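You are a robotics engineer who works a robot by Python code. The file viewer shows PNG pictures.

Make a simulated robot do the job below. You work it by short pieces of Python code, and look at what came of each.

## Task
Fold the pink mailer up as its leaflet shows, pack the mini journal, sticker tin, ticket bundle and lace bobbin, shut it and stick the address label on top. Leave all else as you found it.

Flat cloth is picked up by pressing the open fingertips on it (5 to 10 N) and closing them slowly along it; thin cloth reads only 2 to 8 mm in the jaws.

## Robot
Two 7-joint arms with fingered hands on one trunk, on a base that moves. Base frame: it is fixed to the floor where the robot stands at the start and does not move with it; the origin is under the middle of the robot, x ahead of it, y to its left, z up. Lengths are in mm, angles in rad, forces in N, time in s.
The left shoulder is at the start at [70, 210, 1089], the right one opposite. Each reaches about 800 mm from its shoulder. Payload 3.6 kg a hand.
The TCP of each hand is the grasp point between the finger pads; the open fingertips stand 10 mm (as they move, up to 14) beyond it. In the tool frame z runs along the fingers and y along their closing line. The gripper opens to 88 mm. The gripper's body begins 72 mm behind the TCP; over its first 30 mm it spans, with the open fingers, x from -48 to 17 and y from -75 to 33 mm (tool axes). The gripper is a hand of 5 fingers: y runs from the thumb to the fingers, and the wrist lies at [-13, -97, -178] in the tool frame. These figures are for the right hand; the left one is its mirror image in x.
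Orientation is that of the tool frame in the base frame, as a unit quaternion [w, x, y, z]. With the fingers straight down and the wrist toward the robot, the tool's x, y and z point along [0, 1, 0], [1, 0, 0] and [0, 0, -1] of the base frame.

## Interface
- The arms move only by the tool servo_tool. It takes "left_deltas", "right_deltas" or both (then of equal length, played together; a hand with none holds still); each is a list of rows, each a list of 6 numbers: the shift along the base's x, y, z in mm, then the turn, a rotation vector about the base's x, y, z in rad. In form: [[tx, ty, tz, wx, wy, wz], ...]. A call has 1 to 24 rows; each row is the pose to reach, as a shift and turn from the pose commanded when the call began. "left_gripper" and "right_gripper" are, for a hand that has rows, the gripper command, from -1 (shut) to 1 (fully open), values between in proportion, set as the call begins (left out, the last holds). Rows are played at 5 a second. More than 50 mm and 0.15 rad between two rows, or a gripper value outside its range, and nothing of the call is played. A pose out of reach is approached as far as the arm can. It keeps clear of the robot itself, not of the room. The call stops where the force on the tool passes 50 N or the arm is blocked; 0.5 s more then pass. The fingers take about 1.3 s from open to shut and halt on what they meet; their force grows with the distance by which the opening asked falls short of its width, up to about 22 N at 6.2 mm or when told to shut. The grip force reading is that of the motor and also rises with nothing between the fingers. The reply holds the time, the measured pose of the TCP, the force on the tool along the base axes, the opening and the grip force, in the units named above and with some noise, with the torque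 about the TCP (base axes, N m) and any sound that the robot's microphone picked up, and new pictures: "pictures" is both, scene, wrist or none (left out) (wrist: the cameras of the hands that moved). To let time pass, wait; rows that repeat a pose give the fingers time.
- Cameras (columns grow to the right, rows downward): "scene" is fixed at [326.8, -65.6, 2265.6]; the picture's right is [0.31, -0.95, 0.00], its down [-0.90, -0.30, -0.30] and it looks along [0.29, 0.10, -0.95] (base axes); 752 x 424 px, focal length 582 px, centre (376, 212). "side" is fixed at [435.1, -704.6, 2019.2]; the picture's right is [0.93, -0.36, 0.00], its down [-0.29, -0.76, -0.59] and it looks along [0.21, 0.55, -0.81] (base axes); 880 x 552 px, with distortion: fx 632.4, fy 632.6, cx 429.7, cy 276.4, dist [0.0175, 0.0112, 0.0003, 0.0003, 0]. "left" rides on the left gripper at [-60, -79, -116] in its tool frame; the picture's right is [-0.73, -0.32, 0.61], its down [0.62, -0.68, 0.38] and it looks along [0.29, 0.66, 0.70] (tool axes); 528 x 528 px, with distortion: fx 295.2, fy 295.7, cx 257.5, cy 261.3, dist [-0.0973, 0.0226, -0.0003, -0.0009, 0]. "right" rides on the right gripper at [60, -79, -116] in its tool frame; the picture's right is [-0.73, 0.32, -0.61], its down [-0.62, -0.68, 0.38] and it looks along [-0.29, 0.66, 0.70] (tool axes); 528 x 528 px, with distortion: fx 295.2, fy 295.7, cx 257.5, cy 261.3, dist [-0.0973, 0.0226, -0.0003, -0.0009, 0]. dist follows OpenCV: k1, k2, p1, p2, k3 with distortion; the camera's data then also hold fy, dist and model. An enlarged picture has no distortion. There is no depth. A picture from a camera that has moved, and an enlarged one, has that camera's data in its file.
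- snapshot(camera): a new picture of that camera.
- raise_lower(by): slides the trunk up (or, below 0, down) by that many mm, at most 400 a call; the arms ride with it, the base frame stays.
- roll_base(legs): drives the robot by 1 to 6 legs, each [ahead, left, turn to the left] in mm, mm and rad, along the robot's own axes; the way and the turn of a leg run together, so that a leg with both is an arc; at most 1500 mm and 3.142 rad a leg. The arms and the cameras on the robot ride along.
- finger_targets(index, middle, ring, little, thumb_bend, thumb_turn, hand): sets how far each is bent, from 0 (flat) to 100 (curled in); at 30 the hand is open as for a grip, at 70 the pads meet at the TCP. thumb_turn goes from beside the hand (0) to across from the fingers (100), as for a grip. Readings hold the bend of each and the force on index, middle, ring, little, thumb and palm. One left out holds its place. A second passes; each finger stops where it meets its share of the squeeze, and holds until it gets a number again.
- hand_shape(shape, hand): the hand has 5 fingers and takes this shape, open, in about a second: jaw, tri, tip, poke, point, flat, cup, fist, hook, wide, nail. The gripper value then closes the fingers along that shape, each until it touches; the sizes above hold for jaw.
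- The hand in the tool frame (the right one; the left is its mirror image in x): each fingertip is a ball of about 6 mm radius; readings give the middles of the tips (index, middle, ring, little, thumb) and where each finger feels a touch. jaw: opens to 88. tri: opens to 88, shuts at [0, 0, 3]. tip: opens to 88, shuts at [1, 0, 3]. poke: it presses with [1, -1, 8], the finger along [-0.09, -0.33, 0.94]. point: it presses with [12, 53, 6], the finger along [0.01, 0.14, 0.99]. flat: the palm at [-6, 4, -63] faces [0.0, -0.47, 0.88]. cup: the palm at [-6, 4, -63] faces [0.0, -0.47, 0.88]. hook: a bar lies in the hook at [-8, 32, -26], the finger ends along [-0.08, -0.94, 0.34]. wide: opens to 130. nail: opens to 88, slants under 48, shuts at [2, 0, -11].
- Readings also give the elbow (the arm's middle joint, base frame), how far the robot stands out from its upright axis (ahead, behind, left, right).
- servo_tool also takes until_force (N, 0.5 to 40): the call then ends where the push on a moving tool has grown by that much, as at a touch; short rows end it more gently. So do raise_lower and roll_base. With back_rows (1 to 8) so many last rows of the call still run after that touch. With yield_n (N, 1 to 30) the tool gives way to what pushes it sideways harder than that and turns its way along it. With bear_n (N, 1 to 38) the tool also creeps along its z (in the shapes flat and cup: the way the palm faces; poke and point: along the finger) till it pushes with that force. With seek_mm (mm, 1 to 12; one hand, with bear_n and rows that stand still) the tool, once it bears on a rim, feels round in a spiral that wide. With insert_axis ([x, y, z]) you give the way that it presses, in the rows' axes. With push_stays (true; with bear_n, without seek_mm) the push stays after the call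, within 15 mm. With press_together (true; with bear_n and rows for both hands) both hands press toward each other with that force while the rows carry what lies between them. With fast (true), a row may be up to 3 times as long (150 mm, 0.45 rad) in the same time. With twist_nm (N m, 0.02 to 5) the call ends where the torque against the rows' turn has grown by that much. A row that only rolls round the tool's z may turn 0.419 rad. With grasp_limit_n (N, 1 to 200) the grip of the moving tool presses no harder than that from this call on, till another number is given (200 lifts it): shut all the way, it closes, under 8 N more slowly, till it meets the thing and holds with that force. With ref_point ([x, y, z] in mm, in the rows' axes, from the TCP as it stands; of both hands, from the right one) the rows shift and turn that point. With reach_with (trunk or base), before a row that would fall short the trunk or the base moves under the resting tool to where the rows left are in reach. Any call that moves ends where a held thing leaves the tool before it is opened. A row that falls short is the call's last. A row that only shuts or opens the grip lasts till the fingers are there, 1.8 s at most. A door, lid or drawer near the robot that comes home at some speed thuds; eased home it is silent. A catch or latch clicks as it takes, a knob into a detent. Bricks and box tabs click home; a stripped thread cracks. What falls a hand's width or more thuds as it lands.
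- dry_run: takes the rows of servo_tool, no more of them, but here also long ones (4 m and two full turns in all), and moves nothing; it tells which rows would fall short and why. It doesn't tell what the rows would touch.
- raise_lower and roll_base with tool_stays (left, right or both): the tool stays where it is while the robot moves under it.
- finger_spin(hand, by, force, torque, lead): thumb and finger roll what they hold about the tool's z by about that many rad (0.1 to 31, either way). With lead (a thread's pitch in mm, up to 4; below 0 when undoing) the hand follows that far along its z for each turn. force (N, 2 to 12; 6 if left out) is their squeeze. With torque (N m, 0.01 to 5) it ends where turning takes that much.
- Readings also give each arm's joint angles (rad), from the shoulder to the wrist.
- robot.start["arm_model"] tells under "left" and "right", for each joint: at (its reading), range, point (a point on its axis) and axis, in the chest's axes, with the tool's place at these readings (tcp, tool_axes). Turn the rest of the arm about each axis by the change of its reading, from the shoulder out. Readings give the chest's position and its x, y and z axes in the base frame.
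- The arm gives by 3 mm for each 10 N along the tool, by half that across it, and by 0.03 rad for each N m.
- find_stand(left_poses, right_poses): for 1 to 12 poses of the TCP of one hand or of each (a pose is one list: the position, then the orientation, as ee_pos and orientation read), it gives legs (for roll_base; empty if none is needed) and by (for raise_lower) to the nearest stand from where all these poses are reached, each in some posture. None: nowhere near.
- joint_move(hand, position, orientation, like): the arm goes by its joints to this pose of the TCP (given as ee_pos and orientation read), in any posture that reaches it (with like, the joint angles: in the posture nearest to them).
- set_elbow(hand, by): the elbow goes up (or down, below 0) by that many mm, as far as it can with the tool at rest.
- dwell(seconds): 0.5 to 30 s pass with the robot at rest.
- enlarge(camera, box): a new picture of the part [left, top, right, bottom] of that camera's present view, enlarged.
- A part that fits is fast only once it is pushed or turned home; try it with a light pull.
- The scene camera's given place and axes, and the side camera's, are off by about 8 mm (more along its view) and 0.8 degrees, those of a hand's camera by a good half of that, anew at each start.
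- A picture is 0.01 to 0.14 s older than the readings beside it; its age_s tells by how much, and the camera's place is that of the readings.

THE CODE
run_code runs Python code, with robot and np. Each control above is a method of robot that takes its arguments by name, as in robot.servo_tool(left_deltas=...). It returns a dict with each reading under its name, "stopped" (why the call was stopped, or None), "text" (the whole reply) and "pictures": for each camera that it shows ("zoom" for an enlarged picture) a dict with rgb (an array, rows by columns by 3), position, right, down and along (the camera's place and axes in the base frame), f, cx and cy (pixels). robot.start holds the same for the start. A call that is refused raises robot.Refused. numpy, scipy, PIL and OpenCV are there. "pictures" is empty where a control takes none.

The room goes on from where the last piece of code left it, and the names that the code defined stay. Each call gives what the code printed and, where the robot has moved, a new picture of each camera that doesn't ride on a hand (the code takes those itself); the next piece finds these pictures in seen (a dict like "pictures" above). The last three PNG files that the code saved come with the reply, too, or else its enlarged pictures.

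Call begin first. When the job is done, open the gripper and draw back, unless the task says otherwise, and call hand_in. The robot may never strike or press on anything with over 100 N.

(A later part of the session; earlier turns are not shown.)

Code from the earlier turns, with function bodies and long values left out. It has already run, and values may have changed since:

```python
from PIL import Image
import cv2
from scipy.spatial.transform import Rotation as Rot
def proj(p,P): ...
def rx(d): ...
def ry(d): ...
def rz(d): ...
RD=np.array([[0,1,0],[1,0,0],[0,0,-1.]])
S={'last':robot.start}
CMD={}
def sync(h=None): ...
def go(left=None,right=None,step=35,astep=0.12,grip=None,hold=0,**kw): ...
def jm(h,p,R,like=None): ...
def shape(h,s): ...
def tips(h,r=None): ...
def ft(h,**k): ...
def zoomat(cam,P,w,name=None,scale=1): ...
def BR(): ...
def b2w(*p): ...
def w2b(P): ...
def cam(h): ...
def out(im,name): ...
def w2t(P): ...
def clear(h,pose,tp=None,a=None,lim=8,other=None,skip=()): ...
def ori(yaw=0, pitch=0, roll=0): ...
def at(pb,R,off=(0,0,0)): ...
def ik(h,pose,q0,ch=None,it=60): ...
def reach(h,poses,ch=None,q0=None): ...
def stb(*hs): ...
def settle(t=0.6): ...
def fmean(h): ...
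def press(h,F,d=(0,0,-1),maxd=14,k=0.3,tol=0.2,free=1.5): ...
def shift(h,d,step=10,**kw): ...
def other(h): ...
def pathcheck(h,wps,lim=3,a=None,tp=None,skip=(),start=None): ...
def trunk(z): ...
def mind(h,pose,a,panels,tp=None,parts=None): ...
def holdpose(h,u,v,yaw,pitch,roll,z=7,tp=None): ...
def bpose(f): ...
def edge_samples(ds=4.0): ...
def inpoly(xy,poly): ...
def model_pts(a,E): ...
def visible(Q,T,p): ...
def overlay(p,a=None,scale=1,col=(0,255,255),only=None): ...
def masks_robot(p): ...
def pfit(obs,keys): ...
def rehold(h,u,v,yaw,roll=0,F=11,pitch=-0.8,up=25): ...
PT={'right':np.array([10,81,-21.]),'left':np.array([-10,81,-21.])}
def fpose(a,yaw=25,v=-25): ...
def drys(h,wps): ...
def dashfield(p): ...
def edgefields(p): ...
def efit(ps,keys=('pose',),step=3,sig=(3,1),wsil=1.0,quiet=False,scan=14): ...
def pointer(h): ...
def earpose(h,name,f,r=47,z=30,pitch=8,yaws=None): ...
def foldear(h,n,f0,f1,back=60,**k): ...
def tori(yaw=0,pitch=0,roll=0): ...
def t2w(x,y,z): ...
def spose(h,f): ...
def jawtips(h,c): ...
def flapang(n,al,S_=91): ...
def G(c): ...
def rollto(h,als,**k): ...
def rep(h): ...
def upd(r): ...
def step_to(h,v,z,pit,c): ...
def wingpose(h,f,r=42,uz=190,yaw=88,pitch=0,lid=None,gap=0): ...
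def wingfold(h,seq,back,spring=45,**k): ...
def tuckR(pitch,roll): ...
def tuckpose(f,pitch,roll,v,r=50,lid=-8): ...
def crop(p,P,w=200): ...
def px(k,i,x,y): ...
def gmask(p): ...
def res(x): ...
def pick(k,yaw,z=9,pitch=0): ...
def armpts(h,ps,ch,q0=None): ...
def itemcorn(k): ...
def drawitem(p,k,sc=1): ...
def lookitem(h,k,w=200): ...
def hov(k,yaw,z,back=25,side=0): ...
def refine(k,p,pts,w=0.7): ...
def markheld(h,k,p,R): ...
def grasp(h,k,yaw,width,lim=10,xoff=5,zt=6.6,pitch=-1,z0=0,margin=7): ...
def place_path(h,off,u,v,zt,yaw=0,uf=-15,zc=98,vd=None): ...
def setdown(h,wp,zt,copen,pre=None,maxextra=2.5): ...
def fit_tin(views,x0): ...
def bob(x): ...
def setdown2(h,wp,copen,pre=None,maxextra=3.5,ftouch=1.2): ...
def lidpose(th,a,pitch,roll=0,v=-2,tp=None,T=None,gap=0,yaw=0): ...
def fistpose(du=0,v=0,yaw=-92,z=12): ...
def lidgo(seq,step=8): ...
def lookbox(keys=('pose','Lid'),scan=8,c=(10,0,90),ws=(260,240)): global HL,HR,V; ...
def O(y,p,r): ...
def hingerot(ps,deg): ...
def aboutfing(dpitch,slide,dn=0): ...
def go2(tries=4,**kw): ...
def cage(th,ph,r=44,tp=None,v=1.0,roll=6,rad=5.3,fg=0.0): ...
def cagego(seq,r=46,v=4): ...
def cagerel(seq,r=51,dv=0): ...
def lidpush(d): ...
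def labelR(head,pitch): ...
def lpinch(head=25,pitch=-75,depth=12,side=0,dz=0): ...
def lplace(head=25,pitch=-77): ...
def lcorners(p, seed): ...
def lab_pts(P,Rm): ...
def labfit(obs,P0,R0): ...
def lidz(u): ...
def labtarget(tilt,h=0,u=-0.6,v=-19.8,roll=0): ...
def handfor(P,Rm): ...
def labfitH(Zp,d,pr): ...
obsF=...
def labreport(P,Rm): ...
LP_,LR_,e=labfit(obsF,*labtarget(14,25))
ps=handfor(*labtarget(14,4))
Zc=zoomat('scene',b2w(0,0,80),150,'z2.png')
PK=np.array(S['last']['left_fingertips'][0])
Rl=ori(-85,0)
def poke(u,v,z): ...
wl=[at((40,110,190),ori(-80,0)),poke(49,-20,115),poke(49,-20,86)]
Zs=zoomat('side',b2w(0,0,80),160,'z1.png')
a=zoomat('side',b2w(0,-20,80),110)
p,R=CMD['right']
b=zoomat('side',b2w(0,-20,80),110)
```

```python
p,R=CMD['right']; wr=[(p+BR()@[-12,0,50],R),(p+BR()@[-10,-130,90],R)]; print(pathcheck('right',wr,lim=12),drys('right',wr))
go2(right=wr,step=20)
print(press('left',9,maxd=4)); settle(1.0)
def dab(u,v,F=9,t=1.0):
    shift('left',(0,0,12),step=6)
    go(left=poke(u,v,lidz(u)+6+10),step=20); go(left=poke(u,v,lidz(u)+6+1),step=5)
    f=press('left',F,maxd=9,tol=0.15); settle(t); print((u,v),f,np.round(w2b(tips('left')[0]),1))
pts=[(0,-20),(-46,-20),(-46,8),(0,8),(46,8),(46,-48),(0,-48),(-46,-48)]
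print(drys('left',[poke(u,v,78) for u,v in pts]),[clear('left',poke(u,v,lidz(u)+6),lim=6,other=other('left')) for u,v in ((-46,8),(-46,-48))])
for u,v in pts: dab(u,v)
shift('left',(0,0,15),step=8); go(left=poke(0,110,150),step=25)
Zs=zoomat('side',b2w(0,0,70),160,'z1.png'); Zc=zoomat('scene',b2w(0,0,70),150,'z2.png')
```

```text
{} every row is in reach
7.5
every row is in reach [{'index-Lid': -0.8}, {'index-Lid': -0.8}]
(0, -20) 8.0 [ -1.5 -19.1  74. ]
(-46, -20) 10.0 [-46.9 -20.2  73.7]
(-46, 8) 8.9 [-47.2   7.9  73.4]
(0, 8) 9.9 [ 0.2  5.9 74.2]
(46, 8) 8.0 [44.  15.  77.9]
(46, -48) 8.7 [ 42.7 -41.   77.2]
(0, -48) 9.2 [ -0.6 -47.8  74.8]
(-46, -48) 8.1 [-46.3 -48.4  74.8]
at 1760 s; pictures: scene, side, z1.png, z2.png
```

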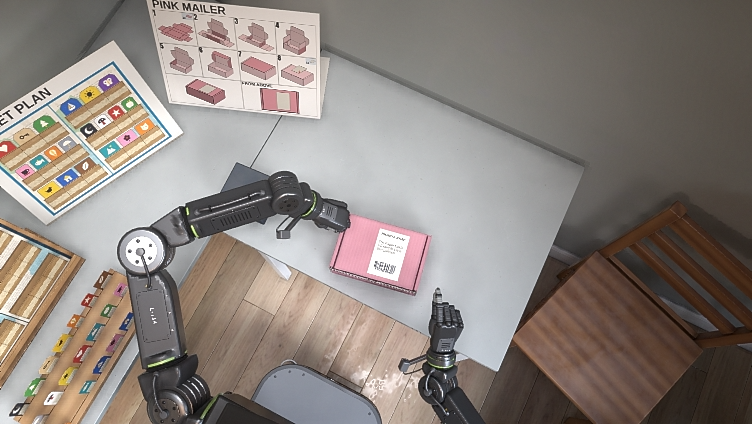

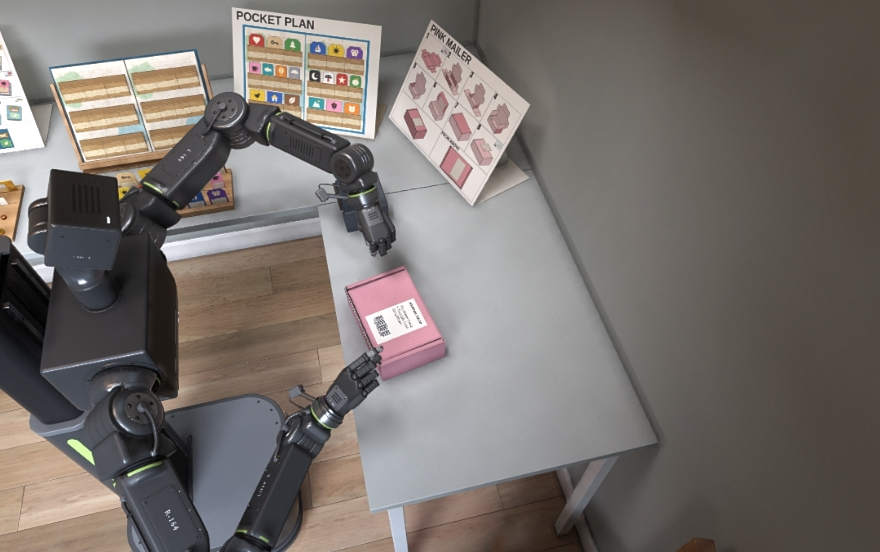

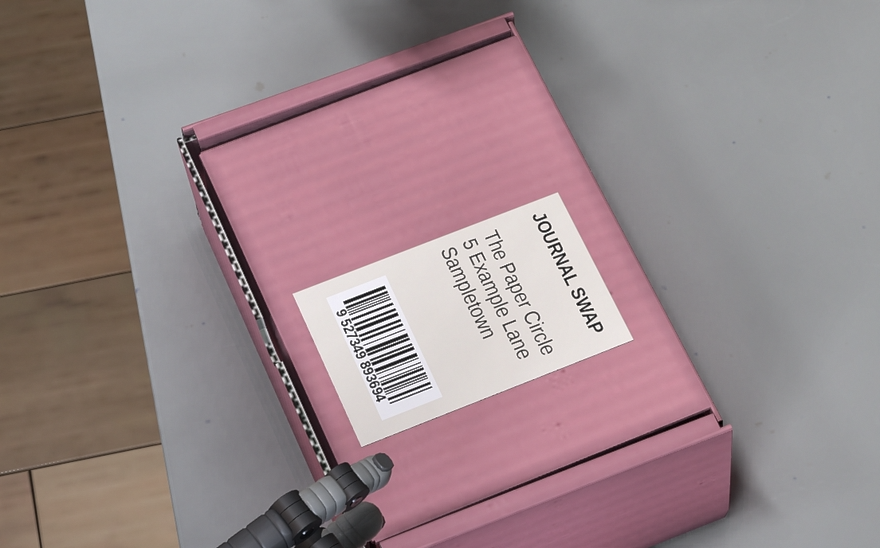

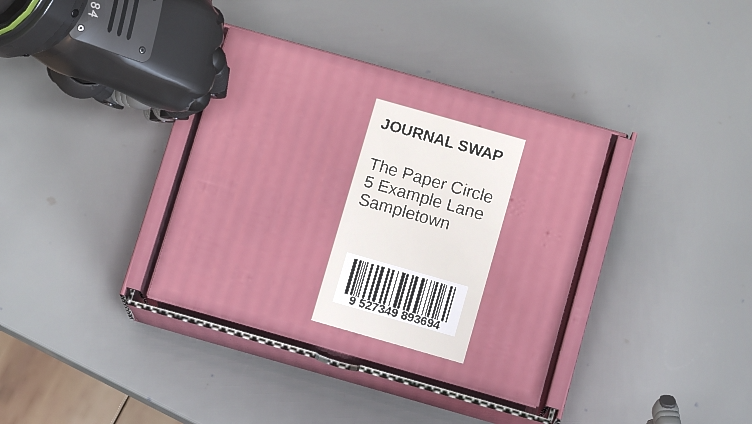

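```python
efit([Zs,Zc],('pose',),scan=3)
obsF=[(Zs,{'fl':(292,294),'fr':(360,446),'br':(633,339),'bl':(557,192)}),(Zc,{'fl':(311,319),'fr':(463,363),'br':(526,140),'bl':(376,98)})]
LP_,LR_,e=labfit(obsF,*labtarget(-2.5,0)); labreport(LP_,LR_); print(e)
p,R=CMD['right']; wr=[(p+[0,0,30],BR()@rz(32)@ry(-50)@rx(15)@RD)]; print(drys('right',wr)); go(right=wr,astep=0.1)
pointer('right'); TPP=np.array(S['last']['right_fingertips'])
Rr=O(30,-20,8)
def rpt(u,v,z): return at((u,v,z),Rr,PT['right'])
wr=[rpt(-50,-90,135),rpt(-40,-20,110),rpt(-40,-20,80)]
print(pathcheck('right',wr,lim=10),drys('right',wr))
print(clear('left',poke(15,55,76),lim=10,other=(wr[-1],TPP)))
```

```text
efit 6152 table xy [119.5 379.3] th-TT 10.6 {}
label centre [ -1.3 -20.8  69.6] yaw,tilt,roll [ 0.  -2.  -0.7] corners [[-58.3, 17.3, 67.1], [-58.3, -58.9, 68.1], [55.8, -58.8, 72.0], [55.8, 17.4, 71.1]]
0.2814380447641739
every row is in reach
[[9.0, 69.2, -8.4], [-7.0, -6.5, -48.0], [-20.9, -8.1, -52.5], [-30.5, -8.7, -55.9], [13.9, 26.3, -22.8]] [0.637, 1.176, -0.44, 2.094, -1.148, 0.459, 2.758]
{'middle-F': 1.1, 'ring-F': 2.2, 'thumb-F': 4.4, 'index-Lid': 5.5, 'middle-Lid': 7.3, 'middle-T': 7.3, 'ring-Lid': 6.6, 'ring-T': 6.6, 'little-F': 8.8} right hand would fall short: row 1, 2, 3 (row 1: joint 3, 7 at its end (1 is at the shoulder); short by 28.0 mm and 0.14 rad; another posture of the arm reaches the last pose; with reach_with the robot looks for a place from which
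{'index-Lid': -0.2}
at 1767 s; pictures: scene, side
```

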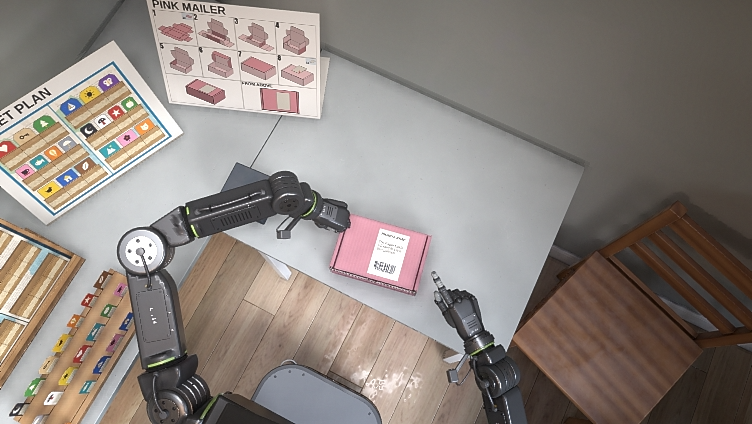

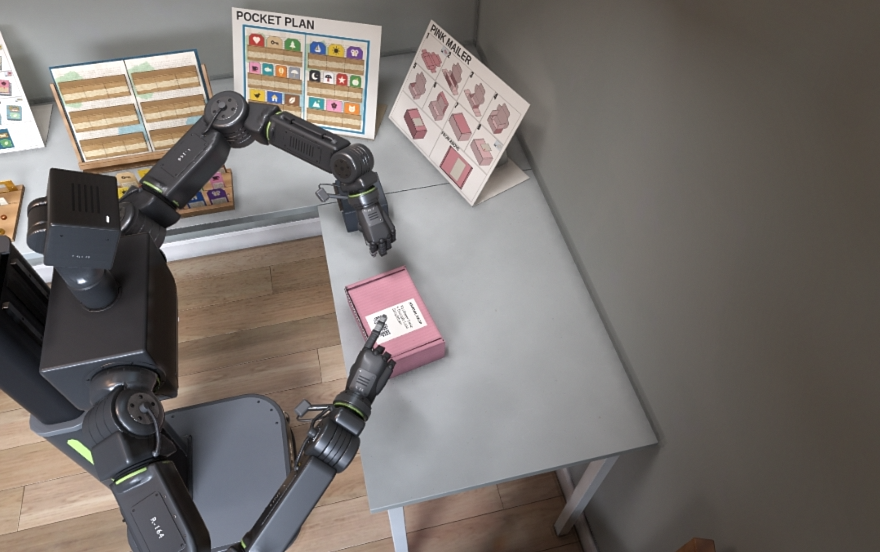

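```python
settle(); print(S['last']['right_fingertips'],np.round(w2b(CMD['right'][0])))
TPP=np.array(S['last']['right_fingertips']); PT['right']=TPP[0]
Rr=O(25,-10,0)
wr=[rpt(-30,-170,230),rpt(-44,-20,115),rpt(-44,-20,76)]
q0=[1.6,1.1,-1.9,2.0,1.0,-0.9,0.6]; print(reach('right',wr,None,q0))
print(clear('right',wr[-1],lim=10))
p,R=CMD['right']; up=(p+BR()@[10,-40,40],R); print(drys('right',[up])); go(right=up)
q=ik('right',wr[0],q0,it=120)[0]; jm('right',*wr[0],like=q); print(S['last']['right_joint angles'])
print(pathcheck('right',wr[1:],lim=8),drys('right',wr[1:]))
```

```text
[[9.0, 69.2, -8.4], [-7.0, -6.5, -48.0], [-20.9, -8.1, -52.5], [-30.5, -8.7, -55.9], [13.9, 26.3, -22.8]] [ -89. -153.  214.]
([(0, 0.4), (0, 0.27), (0, 0.28)], array([ 1.533,  0.887, -1.623,  2.236,  0.861, -0.954,  0.954]))
{'index-Lid': 1.6}
every row is in reach
[1.918, 1.183, -1.557, 1.967, 1.658, -1.021, 0.222]
{'index-Lid': 2.0} every row is in reach
at 1771 s; pictures: scene, side
```

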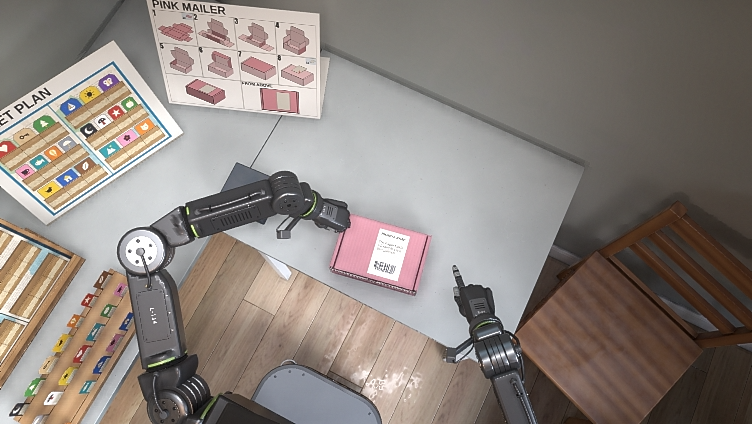

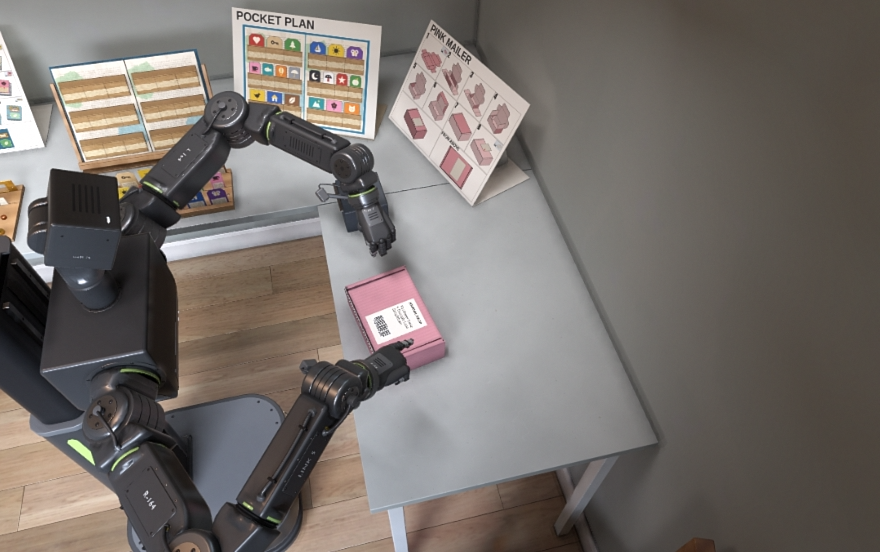

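```python
ft('right',index=0); settle(); TPP=np.array(S['last']['right_fingertips']); PT['right']=TPP[0]; print(TPP[0])
Rr=O(25,-12,0)
wr=[rpt(-44,-20,115),rpt(-44,-20,77)]; print(pathcheck('right',wr,lim=8),drys('right',wr))
go(left=[poke(0,45,110),poke(0,45,78)],step=15); print('hold',press('left',9,maxd=9,tol=0.15))
go(right=wr[0],step=25); go(right=wr[1],step=8); print('pad',press('right',4,maxd=12,tol=0.15,k=0.6)); stb(); print(S['last']['right_touch'])
A1=zoomat('scene',b2w(0,0,70),150); A1s=zoomat('side',b2w(0,0,70),160)
d=O(25,0,0)[:,1]; p,R=CMD['right']
for s in (1.5,3,4.5,6):
    go2(right=(p-d*s,R)); settle(0.6); f=fmean('right'); print(s,'drag %.1f normal %.1f'%(f@d,f[2]),np.round(w2b(tips('right')[0]),1))
A2=zoomat('scene',b2w(0,0,70),150); A2s=zoomat('side',b2w(0,0,70),160)
df=np.abs(A1s['rgb'].astype(int)-A2s['rgb'].astype(int)).clip(0,85).astype('uint8')*3
out(np.vstack([A2s['rgb'],df]),'z1.png')
```

```text
[ 8.7 69.4 -8.8]
{'index-Lid': 2.6} every row is in reach
hold 8.5
press: max travel
pad 0.7
l t1794 tcp [ 2.5 45.1 74.3] err [ 0.  -0.5 -0.3] 0.2° F [ 0.2 -0.1  2.4] ff [2.0, 0.1, 0.0, 0.1, 0.0, 0.0] idx [-1.5 51.7 75.3] mid [  9.3  48.  113. ] thb [ -2.   47.6 108.2]
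r t1794 tcp [-99.4 -55.8  43.6] err [ 0.7 -0.   1.6] 0.2° F [-0.3  0.4  0.7] ff [0.0, 0.7, 0.0, 0.0, 0.0, 0.0] idx [-36.7 -16.2  79.6] mid [-111.4  -69.    89.2] thb [-86.3 -34.3  71.3]
[None, [-11.2, 22.5, -22.0], None, None, None]
1.5 drag -0.0 normal -0.1 [-38.1 -16.2  77.1]
3 drag -0.2 normal -0.1 [-38.9 -18.2  77.4]
4.5 drag 0.0 normal -0.0 [-40.5 -17.9  78.4]
6 drag 0.1 normal 0.2 [-42.9 -19.3  79.5]
at 1800 s; pictures: scene, side, z1.png
```

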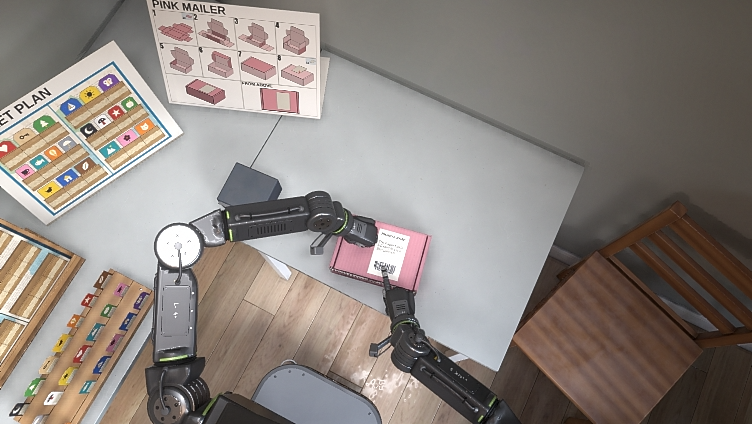

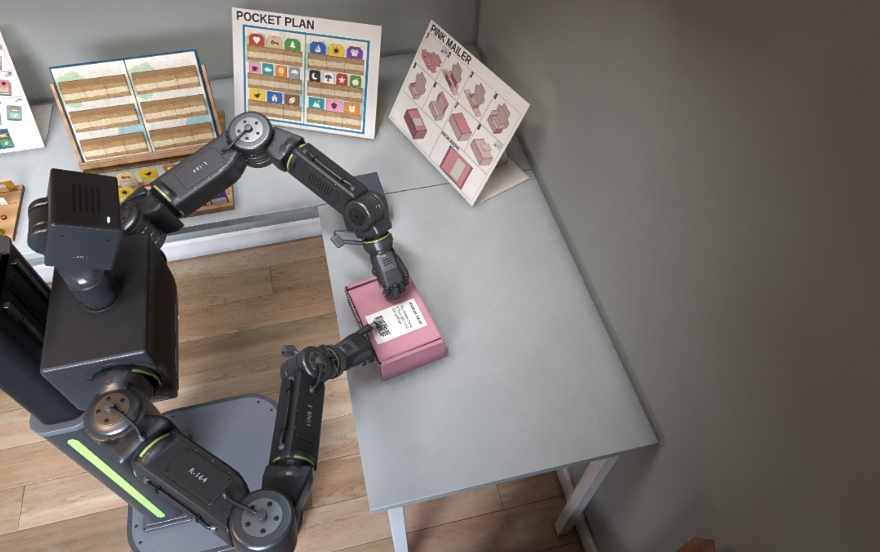

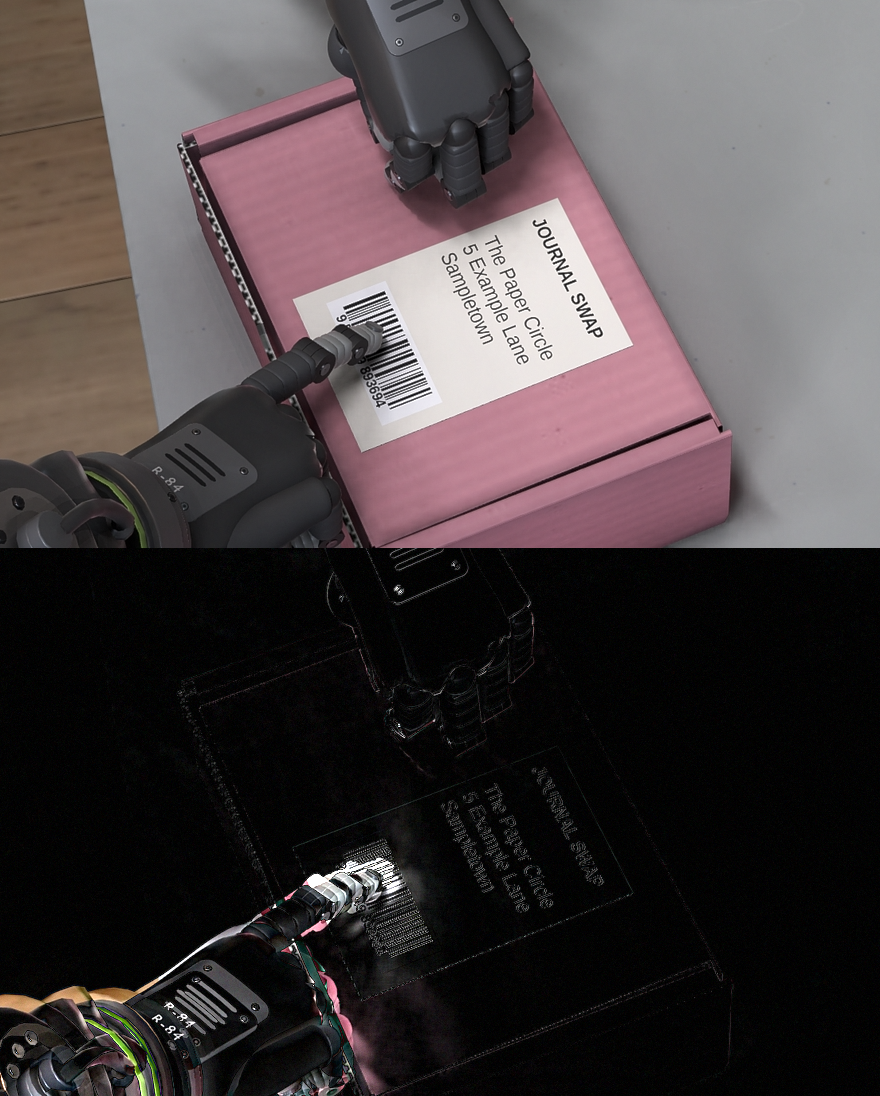

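```python
r=robot.dwell(seconds=0.5)
print(r['text'])
```

```text
time_s: 1800.1
left_ee_pos: [629.0, 60.7, 875.4]
left_orientation: [-0.002, 0.998, 0.069, 0.0]
left_force: [-0.2, 0.8, 2.6]
left_mean force: [0.17, 0.12, 1.89]
left_torque: [0.0, 0.02, 0.0]
left_finger_gap: 0.0
left_finger_force: 0.0
left_shape: poke
left_bend: [74.0, 93.0, 95.0, 96.0, 100.0, 100.0]
left_finger forces: [2.3, 0.0, 0.0, 0.1, 0.1, 0.0]
left_fingertips: [[-3.4, -7.0, -1.0], [7.1, -2.5, -38.7], [21.2, -6.1, -46.9], [32.5, -7.1, -50.8], [-4.2, -3.1, -33.9]]
left_touch: [[-6.4, -5.9, 6.3], -, -, -, -]
left_joint angles: [1.855, 0.559, -1.95, 1.522, 2.166, -0.791, -0.576]
left_elbow: [452.0, 387.8, 1107.8]
right_ee_pos: [526.2, -49.0, 844.7]
right_orientation: [0.054, 0.513, 0.852, 0.089]
right_force: [-0.3, 0.9, -0.4]
right_mean force: [-0.62, 0.14, -0.13]
right_torque: [0.05, 0.03, 0.0]
right_finger_gap: 39.8
right_finger_force: 0.0
right_shape: fingers
right_bend: [1.0, 100.0, 100.0, 100.0, 99.0, 87.0]
right_finger forces: [0.1, 0.1, 0.0, 0.0, 0.0, 0.0]
right_fingertips: [[9.4, 79.5, -19.9], [-7.0, -6.5, -48.0], [-20.9, -8.1, -52.5], [-30.5, -8.7, -55.9], [13.9, 26.3, -22.8]]
right_joint angles: [1.597, 0.916, -1.756, 2.278, 0.747, -0.88, 1.058]
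right_elbow: [293.1, -383.7, 1042.0]
trunk travel left (down, up): [-576.0, 364.0]
robot x, y, heading: [70.1, 82.4, -0.139]
stands out: [611.0, 267.0, 425.0, 503.0]
chest position: [74.8, 85.0, 1040.0]
chest axes: [[0.9911, -0.1333, -0.0027], [0.1333, 0.9911, 0.0003], [0.0026, -0.0006, 1.0]]
at 1800 s; pictures: scene, side
```

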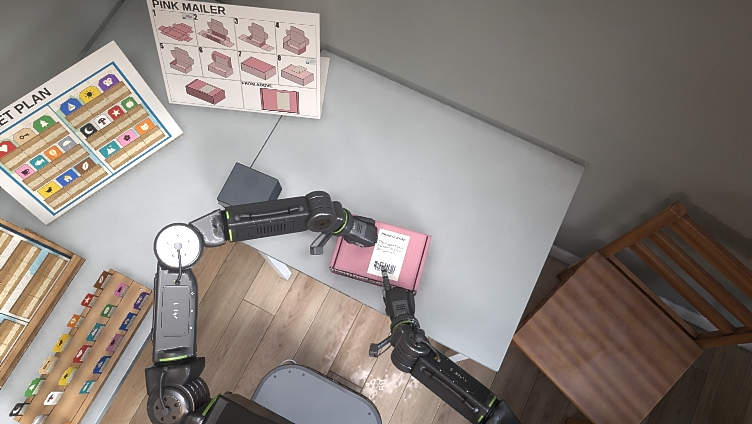

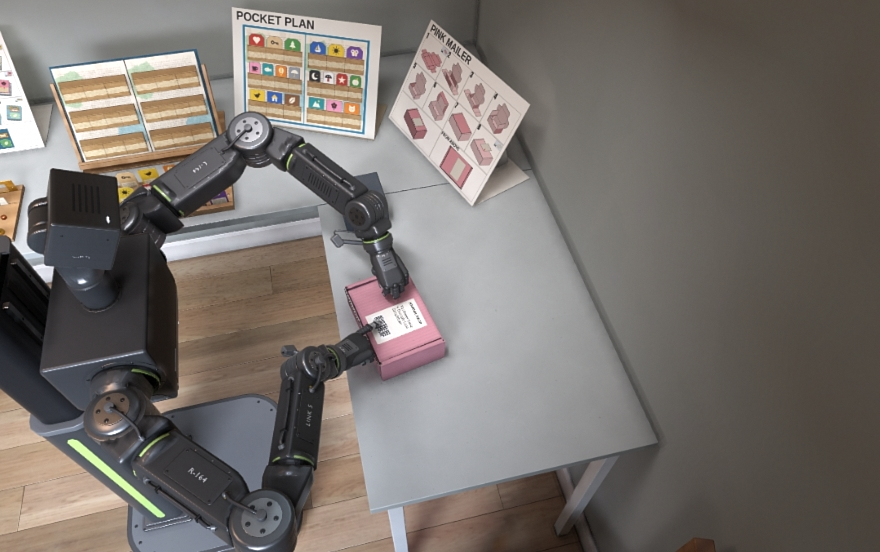

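```python
shift('right',(-3,0,30),step=10)
p,R=CMD['right']; print(np.round(w2b(p),1))
shift('left',(0,0,40),step=10)
shift('right',(0,-40,60),step=20)
print(np.round(w2b(CMD['right'][0]),1), np.round(w2b(CMD['left'][0]),1))
z=zoomat('side',b2w((0,0,70)),200,'a.png')
pz=robot.enlarge(camera='scene',box=[140,0,340,125])['pictures']['zoom']
Image.fromarray(np.asarray(pz['rgb']).astype('uint8')).save('b.png')
z=zoomat('scene',b2w((0,0,70)),180,'c.png')
```

```text
[-108.6  -58.3   72. ]
[-108.6  -98.3  132. ] [  2.5  45.5 114.6]
at 1804 s; pictures: scene, side, a.png, b.png, c.png
```

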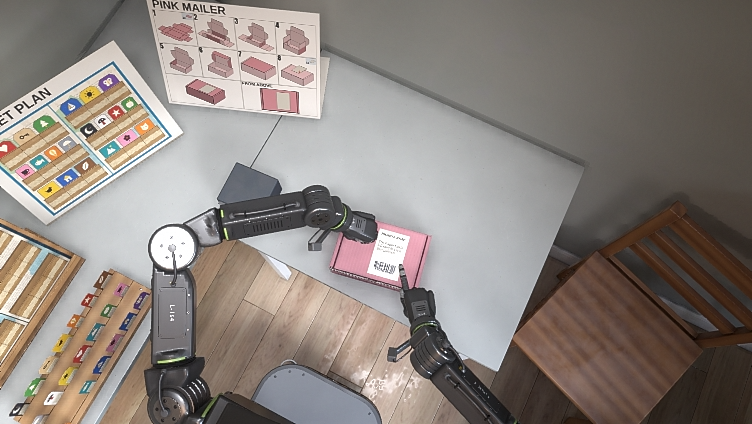

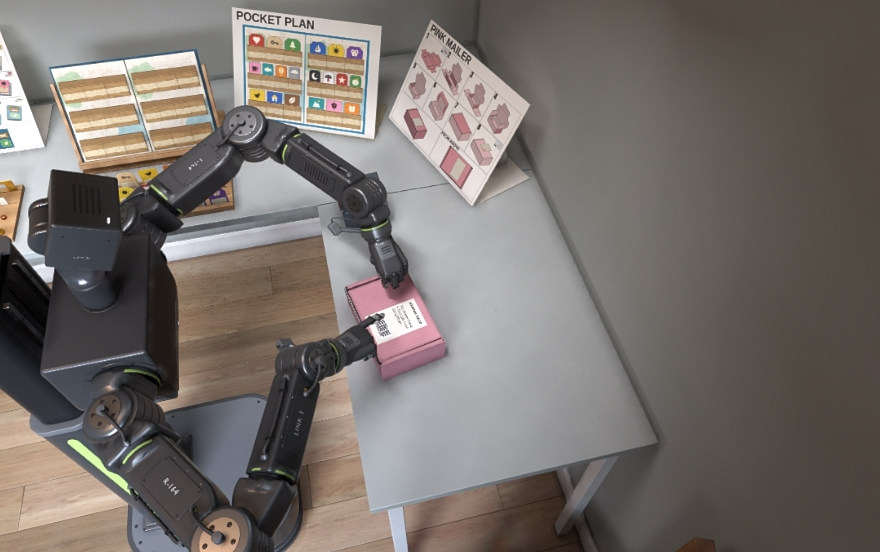

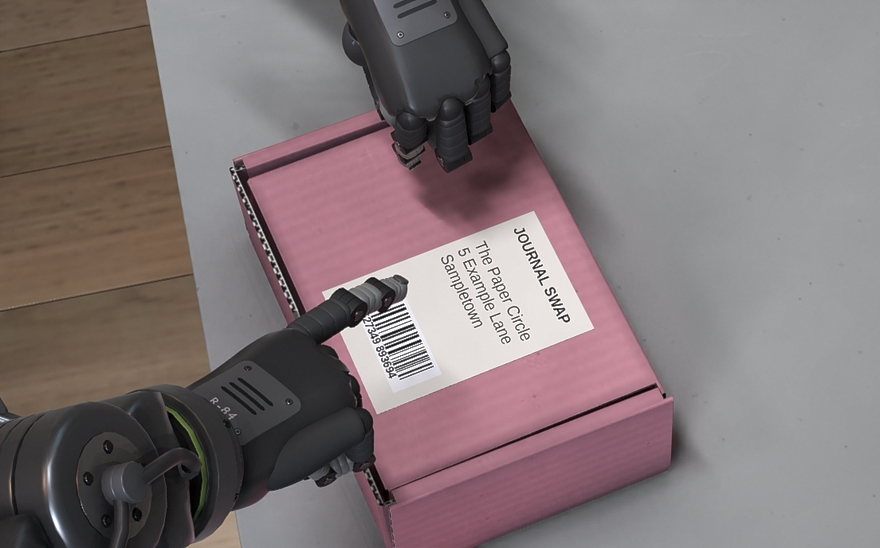

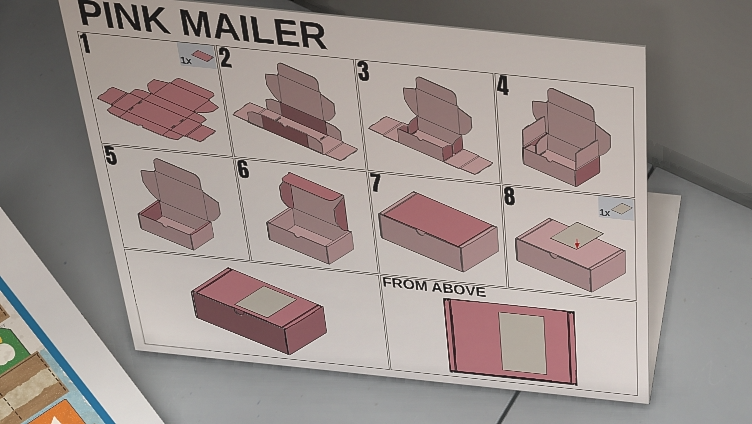

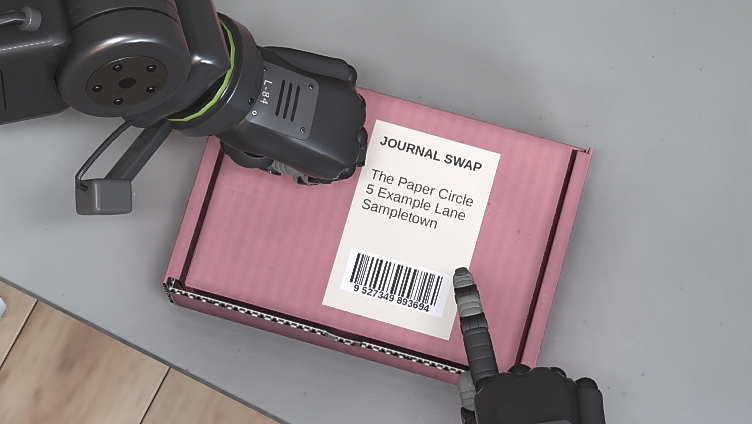

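```python
def rect(pic,z=None,s=4):
    us=np.arange(90,-90,-1/s); vs=np.arange(125,-125,-1/s)
    U,V=np.meshgrid(us,vs,indexing='ij')
    P=np.stack([U,V,lidz(U)],-1).reshape(-1,3)
    o=b2w((0,0,0)); Pw=o+P@BR().T
    d=Pw-np.array(pic['position'])
    x=d@np.array(pic['right'])/(d@np.array(pic['along']))*pic['f']+pic['cx']
    y=d@np.array(pic['down'])/(d@np.array(pic['along']))*pic['f']+pic['cy']
    return cv2.remap(np.asarray(pic['rgb']).astype('uint8'),x.reshape(U.shape).astype('float32'),y.reshape(U.shape).astype('float32'),cv2.INTER_CUBIC)
import cv2
shift('right',(0,-90,20),step=25)
go(left=poke(0,70,lidz(0)+60),step=20)
before=zoomat('scene',b2w((0,0,70)),140,'a.png')
go(left=poke(-5,-20,lidz(-5)+6+25),step=20)
go(left=poke(-5,-20,lidz(-5)+6+2),step=6)
f=press('left',4,maxd=9,tol=0.2); print('press',f,np.round(w2b(tips('left')[0]),1))
for i in range(4):
    shift('left',(0,1.5,0),step=1.5); settle(0.5)
    print(i,np.round(BR().T@fmean('left'),2),np.round(w2b(tips('left')[0]),1))
shift('left',(0,0,25),step=8)
go(left=poke(0,70,lidz(0)+60),step=20)
after=zoomat('scene',b2w((0,0,70)),140,'b.png')
A=np.asarray(before['rgb']).astype(int);B=np.asarray(after['rgb']).astype(int)
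Image.fromarray(np.clip(128+(A-B)*2,0,255).astype('uint8')).save('c.png')
```

```text
press 4.0 [ -4.1 -20.8  77.3]
0 [-0.11  0.09  0.69] [ -6.8 -14.8  75.6]
1 [-0.8   1.64  4.64] [ -5.9 -16.7  77. ]
2 [-1.66  1.38  5.38] [ -5.5 -16.8  75.5]
3 [-0.39 -0.7   5.44] [ -4.9 -18.1  74.7]
at 1821 s; pictures: scene, side, a.png, b.png, c.png
```

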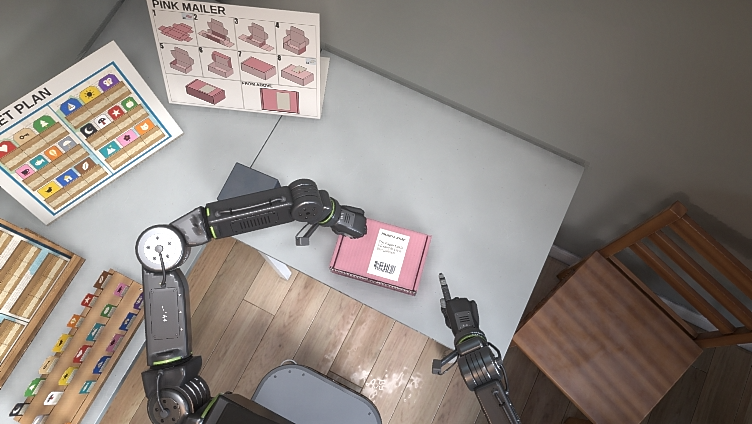

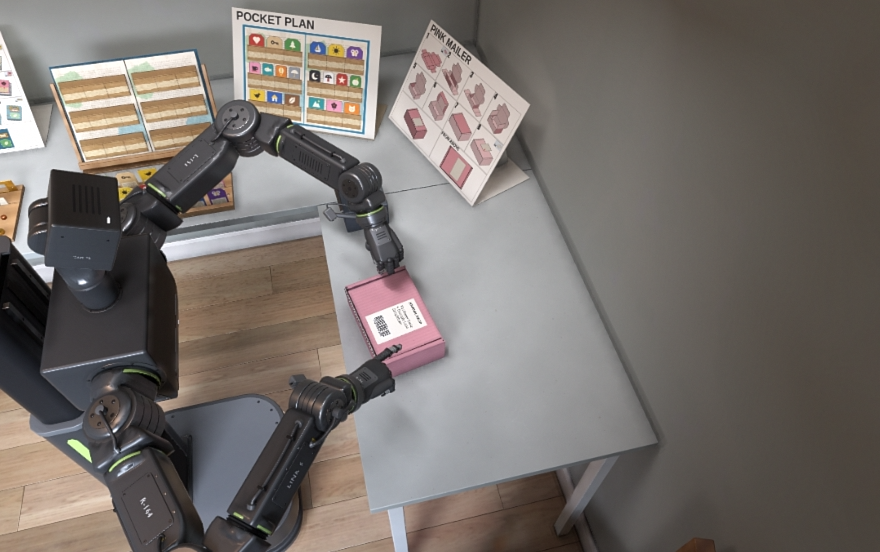

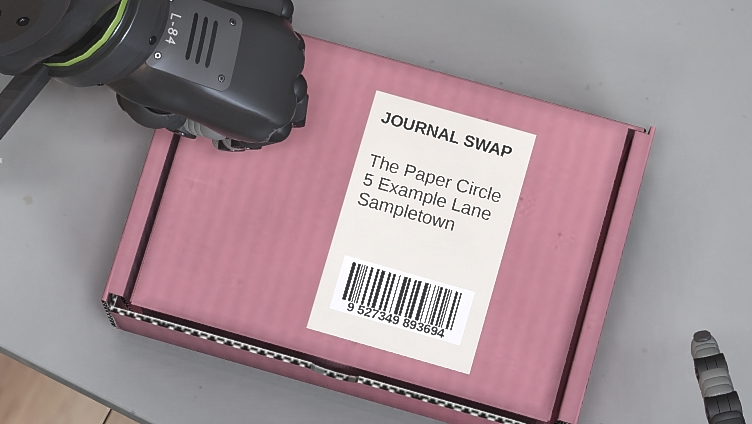

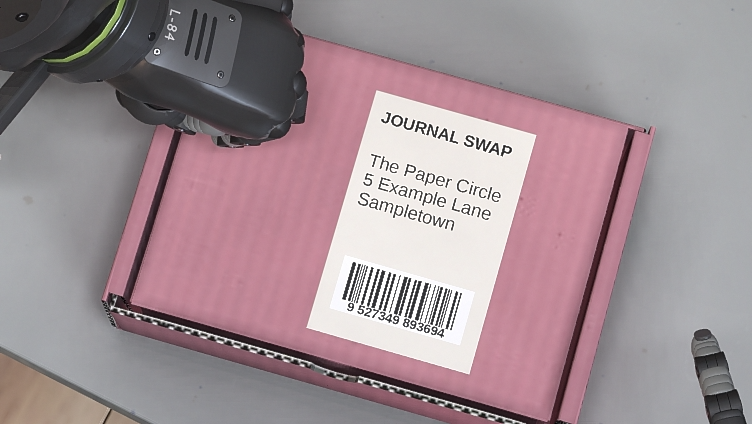

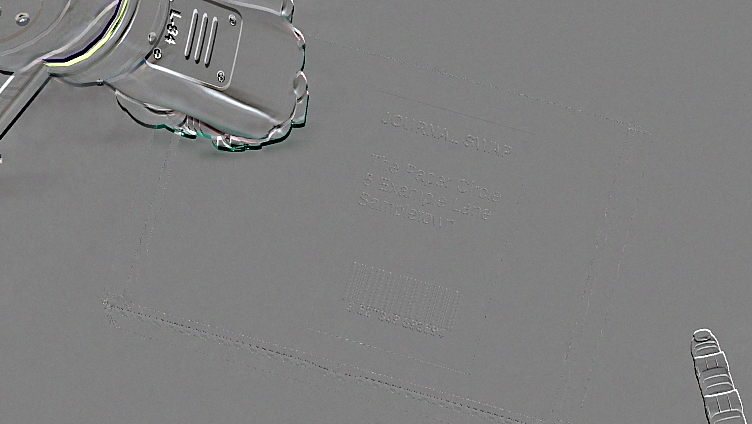

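```python
def gray(p): return cv2.cvtColor(np.asarray(p['rgb']).astype('uint8'),cv2.COLOR_RGB2GRAY).astype('float32')
def off(a,b,box):
    l,t,r,bt=box
    T=gray(a)[t:bt,l:r]; I=gray(b)[max(t-40,0):bt+40,max(l-40,0):r+40]
    m=cv2.matchTemplate(I,T,cv2.TM_CCOEFF_NORMED); _,mx,_,loc=cv2.minMaxLoc(m)
    return (loc[0]-(l-max(l-40,0)),loc[1]-(t-max(t-40,0)),round(mx,2))
LB=(410,300,485,385); BX=(590,105,670,160)
go(left=poke(-10,-10,lidz(-10)+6+25),step=20)
go(left=poke(-10,-10,lidz(-10)+6+2),step=6)
f=press('left',4,maxd=9,tol=0.2); print('press',f,np.round(w2b(tips('left')[0]),1))
for i in range(6):
    shift('left',(3,0,0.13),step=3); settle(0.5)
    F=BR().T@fmean('left'); tp=w2b(tips('left')[0])
    z=zoomat('scene',b2w((0,0,70)),140,'a.png')
    o1,o2=off(after,z,LB),off(after,z,BX)
    print(i,np.round(F,2),np.round(tp,1),'label px',o1,'box px',o2)
    if max(abs(o1[0]),abs(o1[1]))>=4: break
shift('left',(0,0,25),step=8)
go(left=poke(0,70,lidz(0)+60),step=20)
after2=zoomat('scene',b2w((0,0,70)),140,'b.png')
print(off(after,after2,LB),off(after,after2,BX))
A=np.asarray(after['rgb']).astype(int);B=np.asarray(after2['rgb']).astype(int)
Image.fromarray(np.clip(128+(A-B)*2,0,255).astype('uint8')).save('c.png')
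```

```text
press 3.4 [-10.8 -11.4  76.2]
0 [-2.38  0.98  4.95] [ -8.8 -10.5  75.1] label px (0, 0, 1.0) box px (0, 0, 1.0)
1 [-1.76  1.33  5.24] [ -3.3 -12.6  75.6] label px (0, 0, 1.0) box px (0, 0, 1.0)
2 [-1.31 -1.39  4.81] [ -2.6 -13.2  74. ] label px (0, 0, 1.0) box px (0, 0, 1.0)
3 [ 0.04 -0.68  1.81] [-0.  -4.1 75.9] label px (0, 0, 1.0) box px (0, 0, 1.0)
4 [-0.59  1.6   4.28] [ 4.3 -8.1 76. ] label px (0, 0, 1.0) box px (0, 0, 1.0)
5 [-2.56  1.22  6.89] [  6.7 -10.   76. ] label px (0, 0, 1.0) box px (0, 0, 1.0)
(0, 0, 0.99) (0, 0, 0.99)
at 1838 s; pictures: scene, side, a.png, b.png, c.png
```

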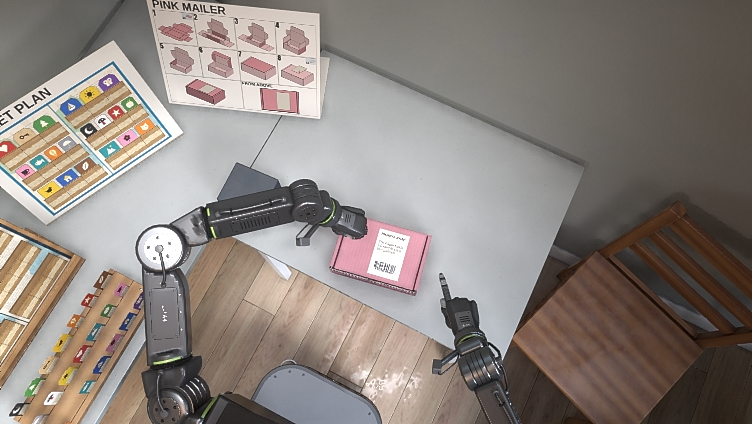

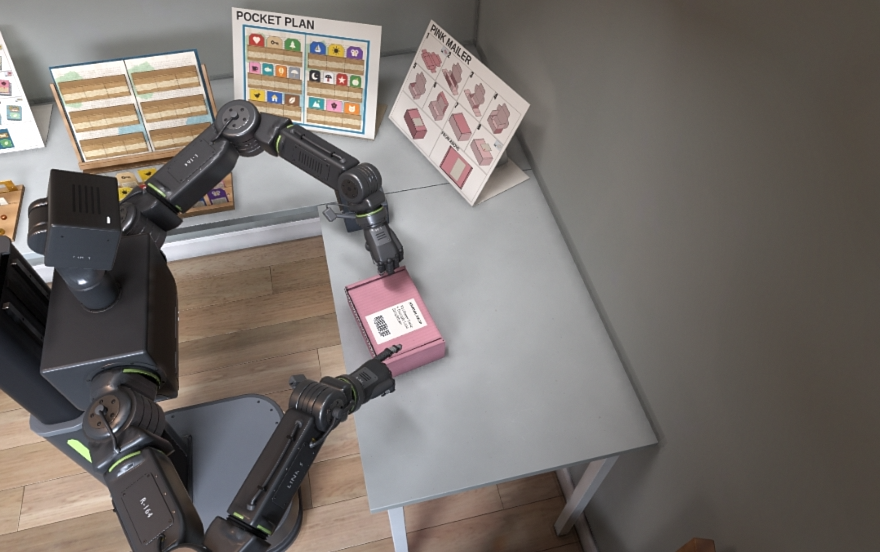

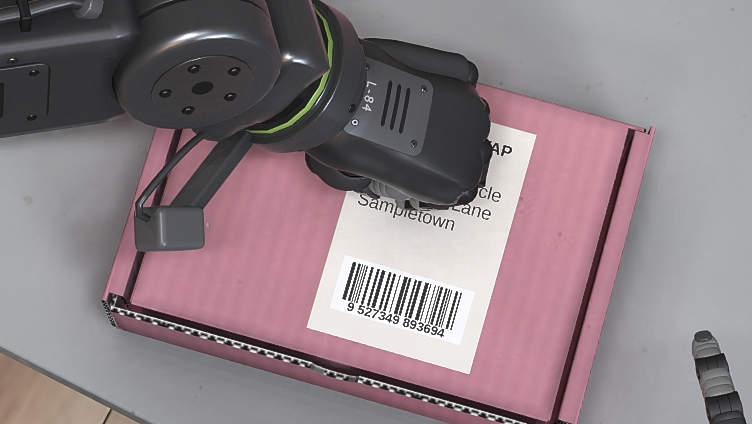

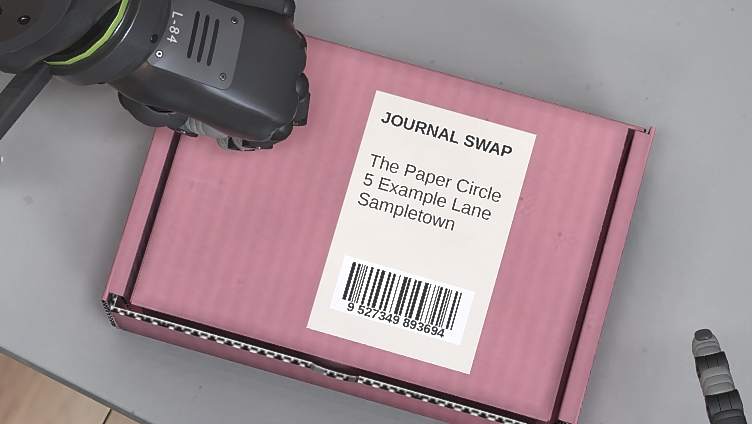

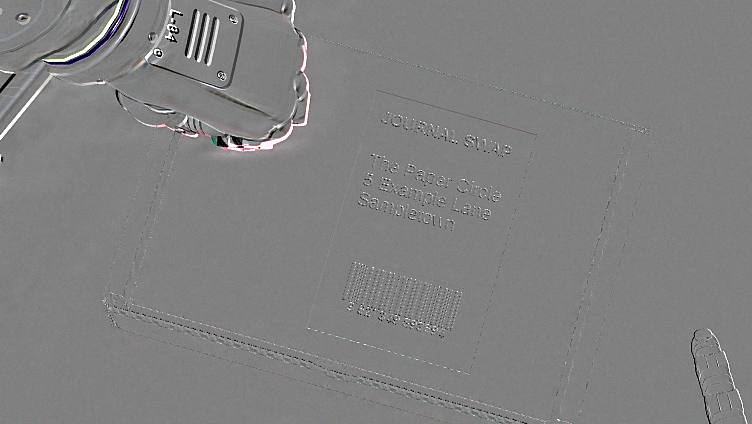

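```python
shift('left',(0,30,110),step=25)
shift('right',(0,-30,70),step=25)
shape('left','jaw'); shape('right','jaw')
r=robot.servo_tool(left_deltas=[[0]*6]*4,right_deltas=[[0]*6]*4,left_gripper=1,right_gripper=1); upd(r)
print(r['text'])
print(np.round(w2b(r['left_ee_pos'])),np.round(w2b(r['right_ee_pos'])))
```

```text
time_s: 1843.5
left_ee_pos: [626.4, 115.3, 1041.9]
left_orientation: [-0.002, 0.998, 0.07, 0.0]
left_force: [0.4, -0.1, -0.7]
left_mean force: [0.31, 0.08, 0.06]
left_torque: [0.02, -0.01, 0.02]
left_finger_gap: 81.7
left_finger_force: 0.0
left_shape: jaw
left_bend: [31.0, 30.0, 31.0, 32.0, 34.0, 97.0]
left_finger forces: [0.0, 0.0, 0.0, 0.0, 0.1, 0.0]
left_fingertips: [[-5.2, 47.9, 3.2], [8.8, 49.9, 4.1], [22.8, 50.1, -0.2], [36.1, 47.2, -15.1], [0.4, -50.2, 0.4]]
left_joint angles: [2.101, 0.648, -1.813, 1.408, 2.318, -1.18, -0.602]
left_elbow: [419.9, 418.7, 1164.6]
right_ee_pos: [532.0, -208.1, 1022.8]
right_orientation: [0.053, 0.513, 0.852, 0.089]
right_force: [-0.4, 0.0, -0.1]
right_mean force: [0.14, 0.07, -0.1]
right_torque: [0.01, 0.01, 0.01]
right_finger_gap: 82.0
right_finger_force: 0.1
right_shape: jaw
right_bend: [31.0, 30.0, 30.0, 33.0, 35.0, 97.0]
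right_finger forces: [0.1, 0.0, 0.0, 0.0, 0.0, 0.0]
right_fingertips: [[5.1, 48.2, 3.6], [-7.8, 50.0, 2.9], [-23.1, 49.4, 0.9], [-35.0, 45.5, -15.2], [1.1, -49.4, 0.7]]
right_joint angles: [1.976, 1.269, -1.571, 2.025, 1.7, -1.019, 0.195]
right_elbow: [184.2, -426.8, 1085.8]
left joints allow a turn about the tool's z of: [0.349, -2.269]
right joints allow a turn about the tool's z of: [2.094, -1.047]
trunk travel left (down, up): [-576.0, 364.0]
robot x, y, heading: [70.1, 82.4, -0.139]
stands out: [601.0, 267.0, 445.0, 561.0]
chest position: [73.9, 85.4, 1039.7]
chest axes: [[0.9911, -0.1333, -0.0027], [0.1333, 0.9911, 0.0006], [0.0026, -0.0009, 1.0]]
[  3. 100. 241.] [-108. -218.  222.]
at 1844 s; pictures: scene, side
```

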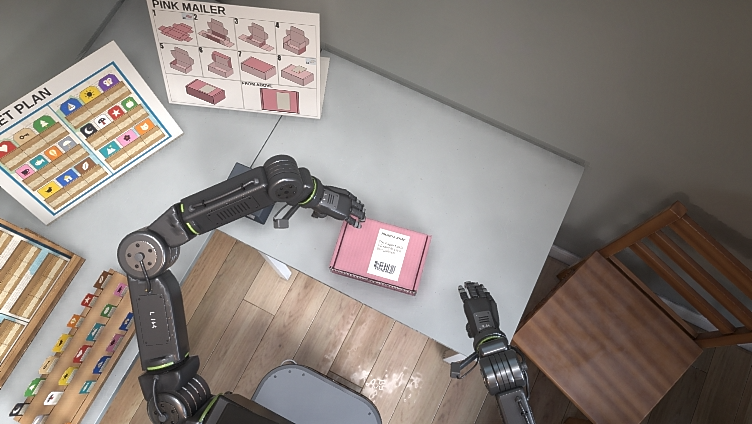

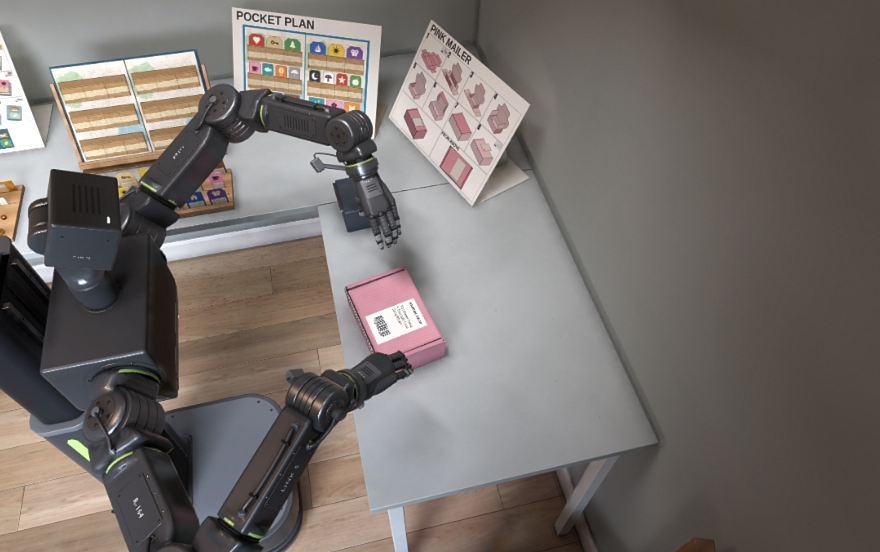

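```python
r=robot.raise_lower(by=100); upd(r); print(r['stopped'])
try:
    sync()
except Exception as e:
    print('sync',e)
    for h in ('left','right'): sync(h)
shift('left',(-20,60,0),step=25)
r=robot.dwell(seconds=10); print(r['stopped'], [l for l in r['text'].split('\n') if 'sound' in l.lower() or 'hear' in l.lower()])
z=zoomat('side',b2w((0,0,50)),170,'a.png')
z=zoomat('scene',b2w((0,0,70)),150,'b.png')
s0=robot.start['pictures']; 
now={c:robot.snapshot(camera=c)['pictures'][c] for c in ('scene','side')}
W=880*2; im=Image.new('RGB',(W,424+552))
for i,src in enumerate((s0,now)):
    if 'scene' in src: im.paste(Image.fromarray(np.asarray(src['scene']['rgb']).astype('uint8')),(i*880,0))
    if 'side' in src: im.paste(Image.fromarray(np.asarray(src['side']['rgb']).astype('uint8')),(i*880,424))
im.save('c.png')
```

```text
None
None []
at 1861 s; pictures: scene, side, a.png, b.png, c.png
```

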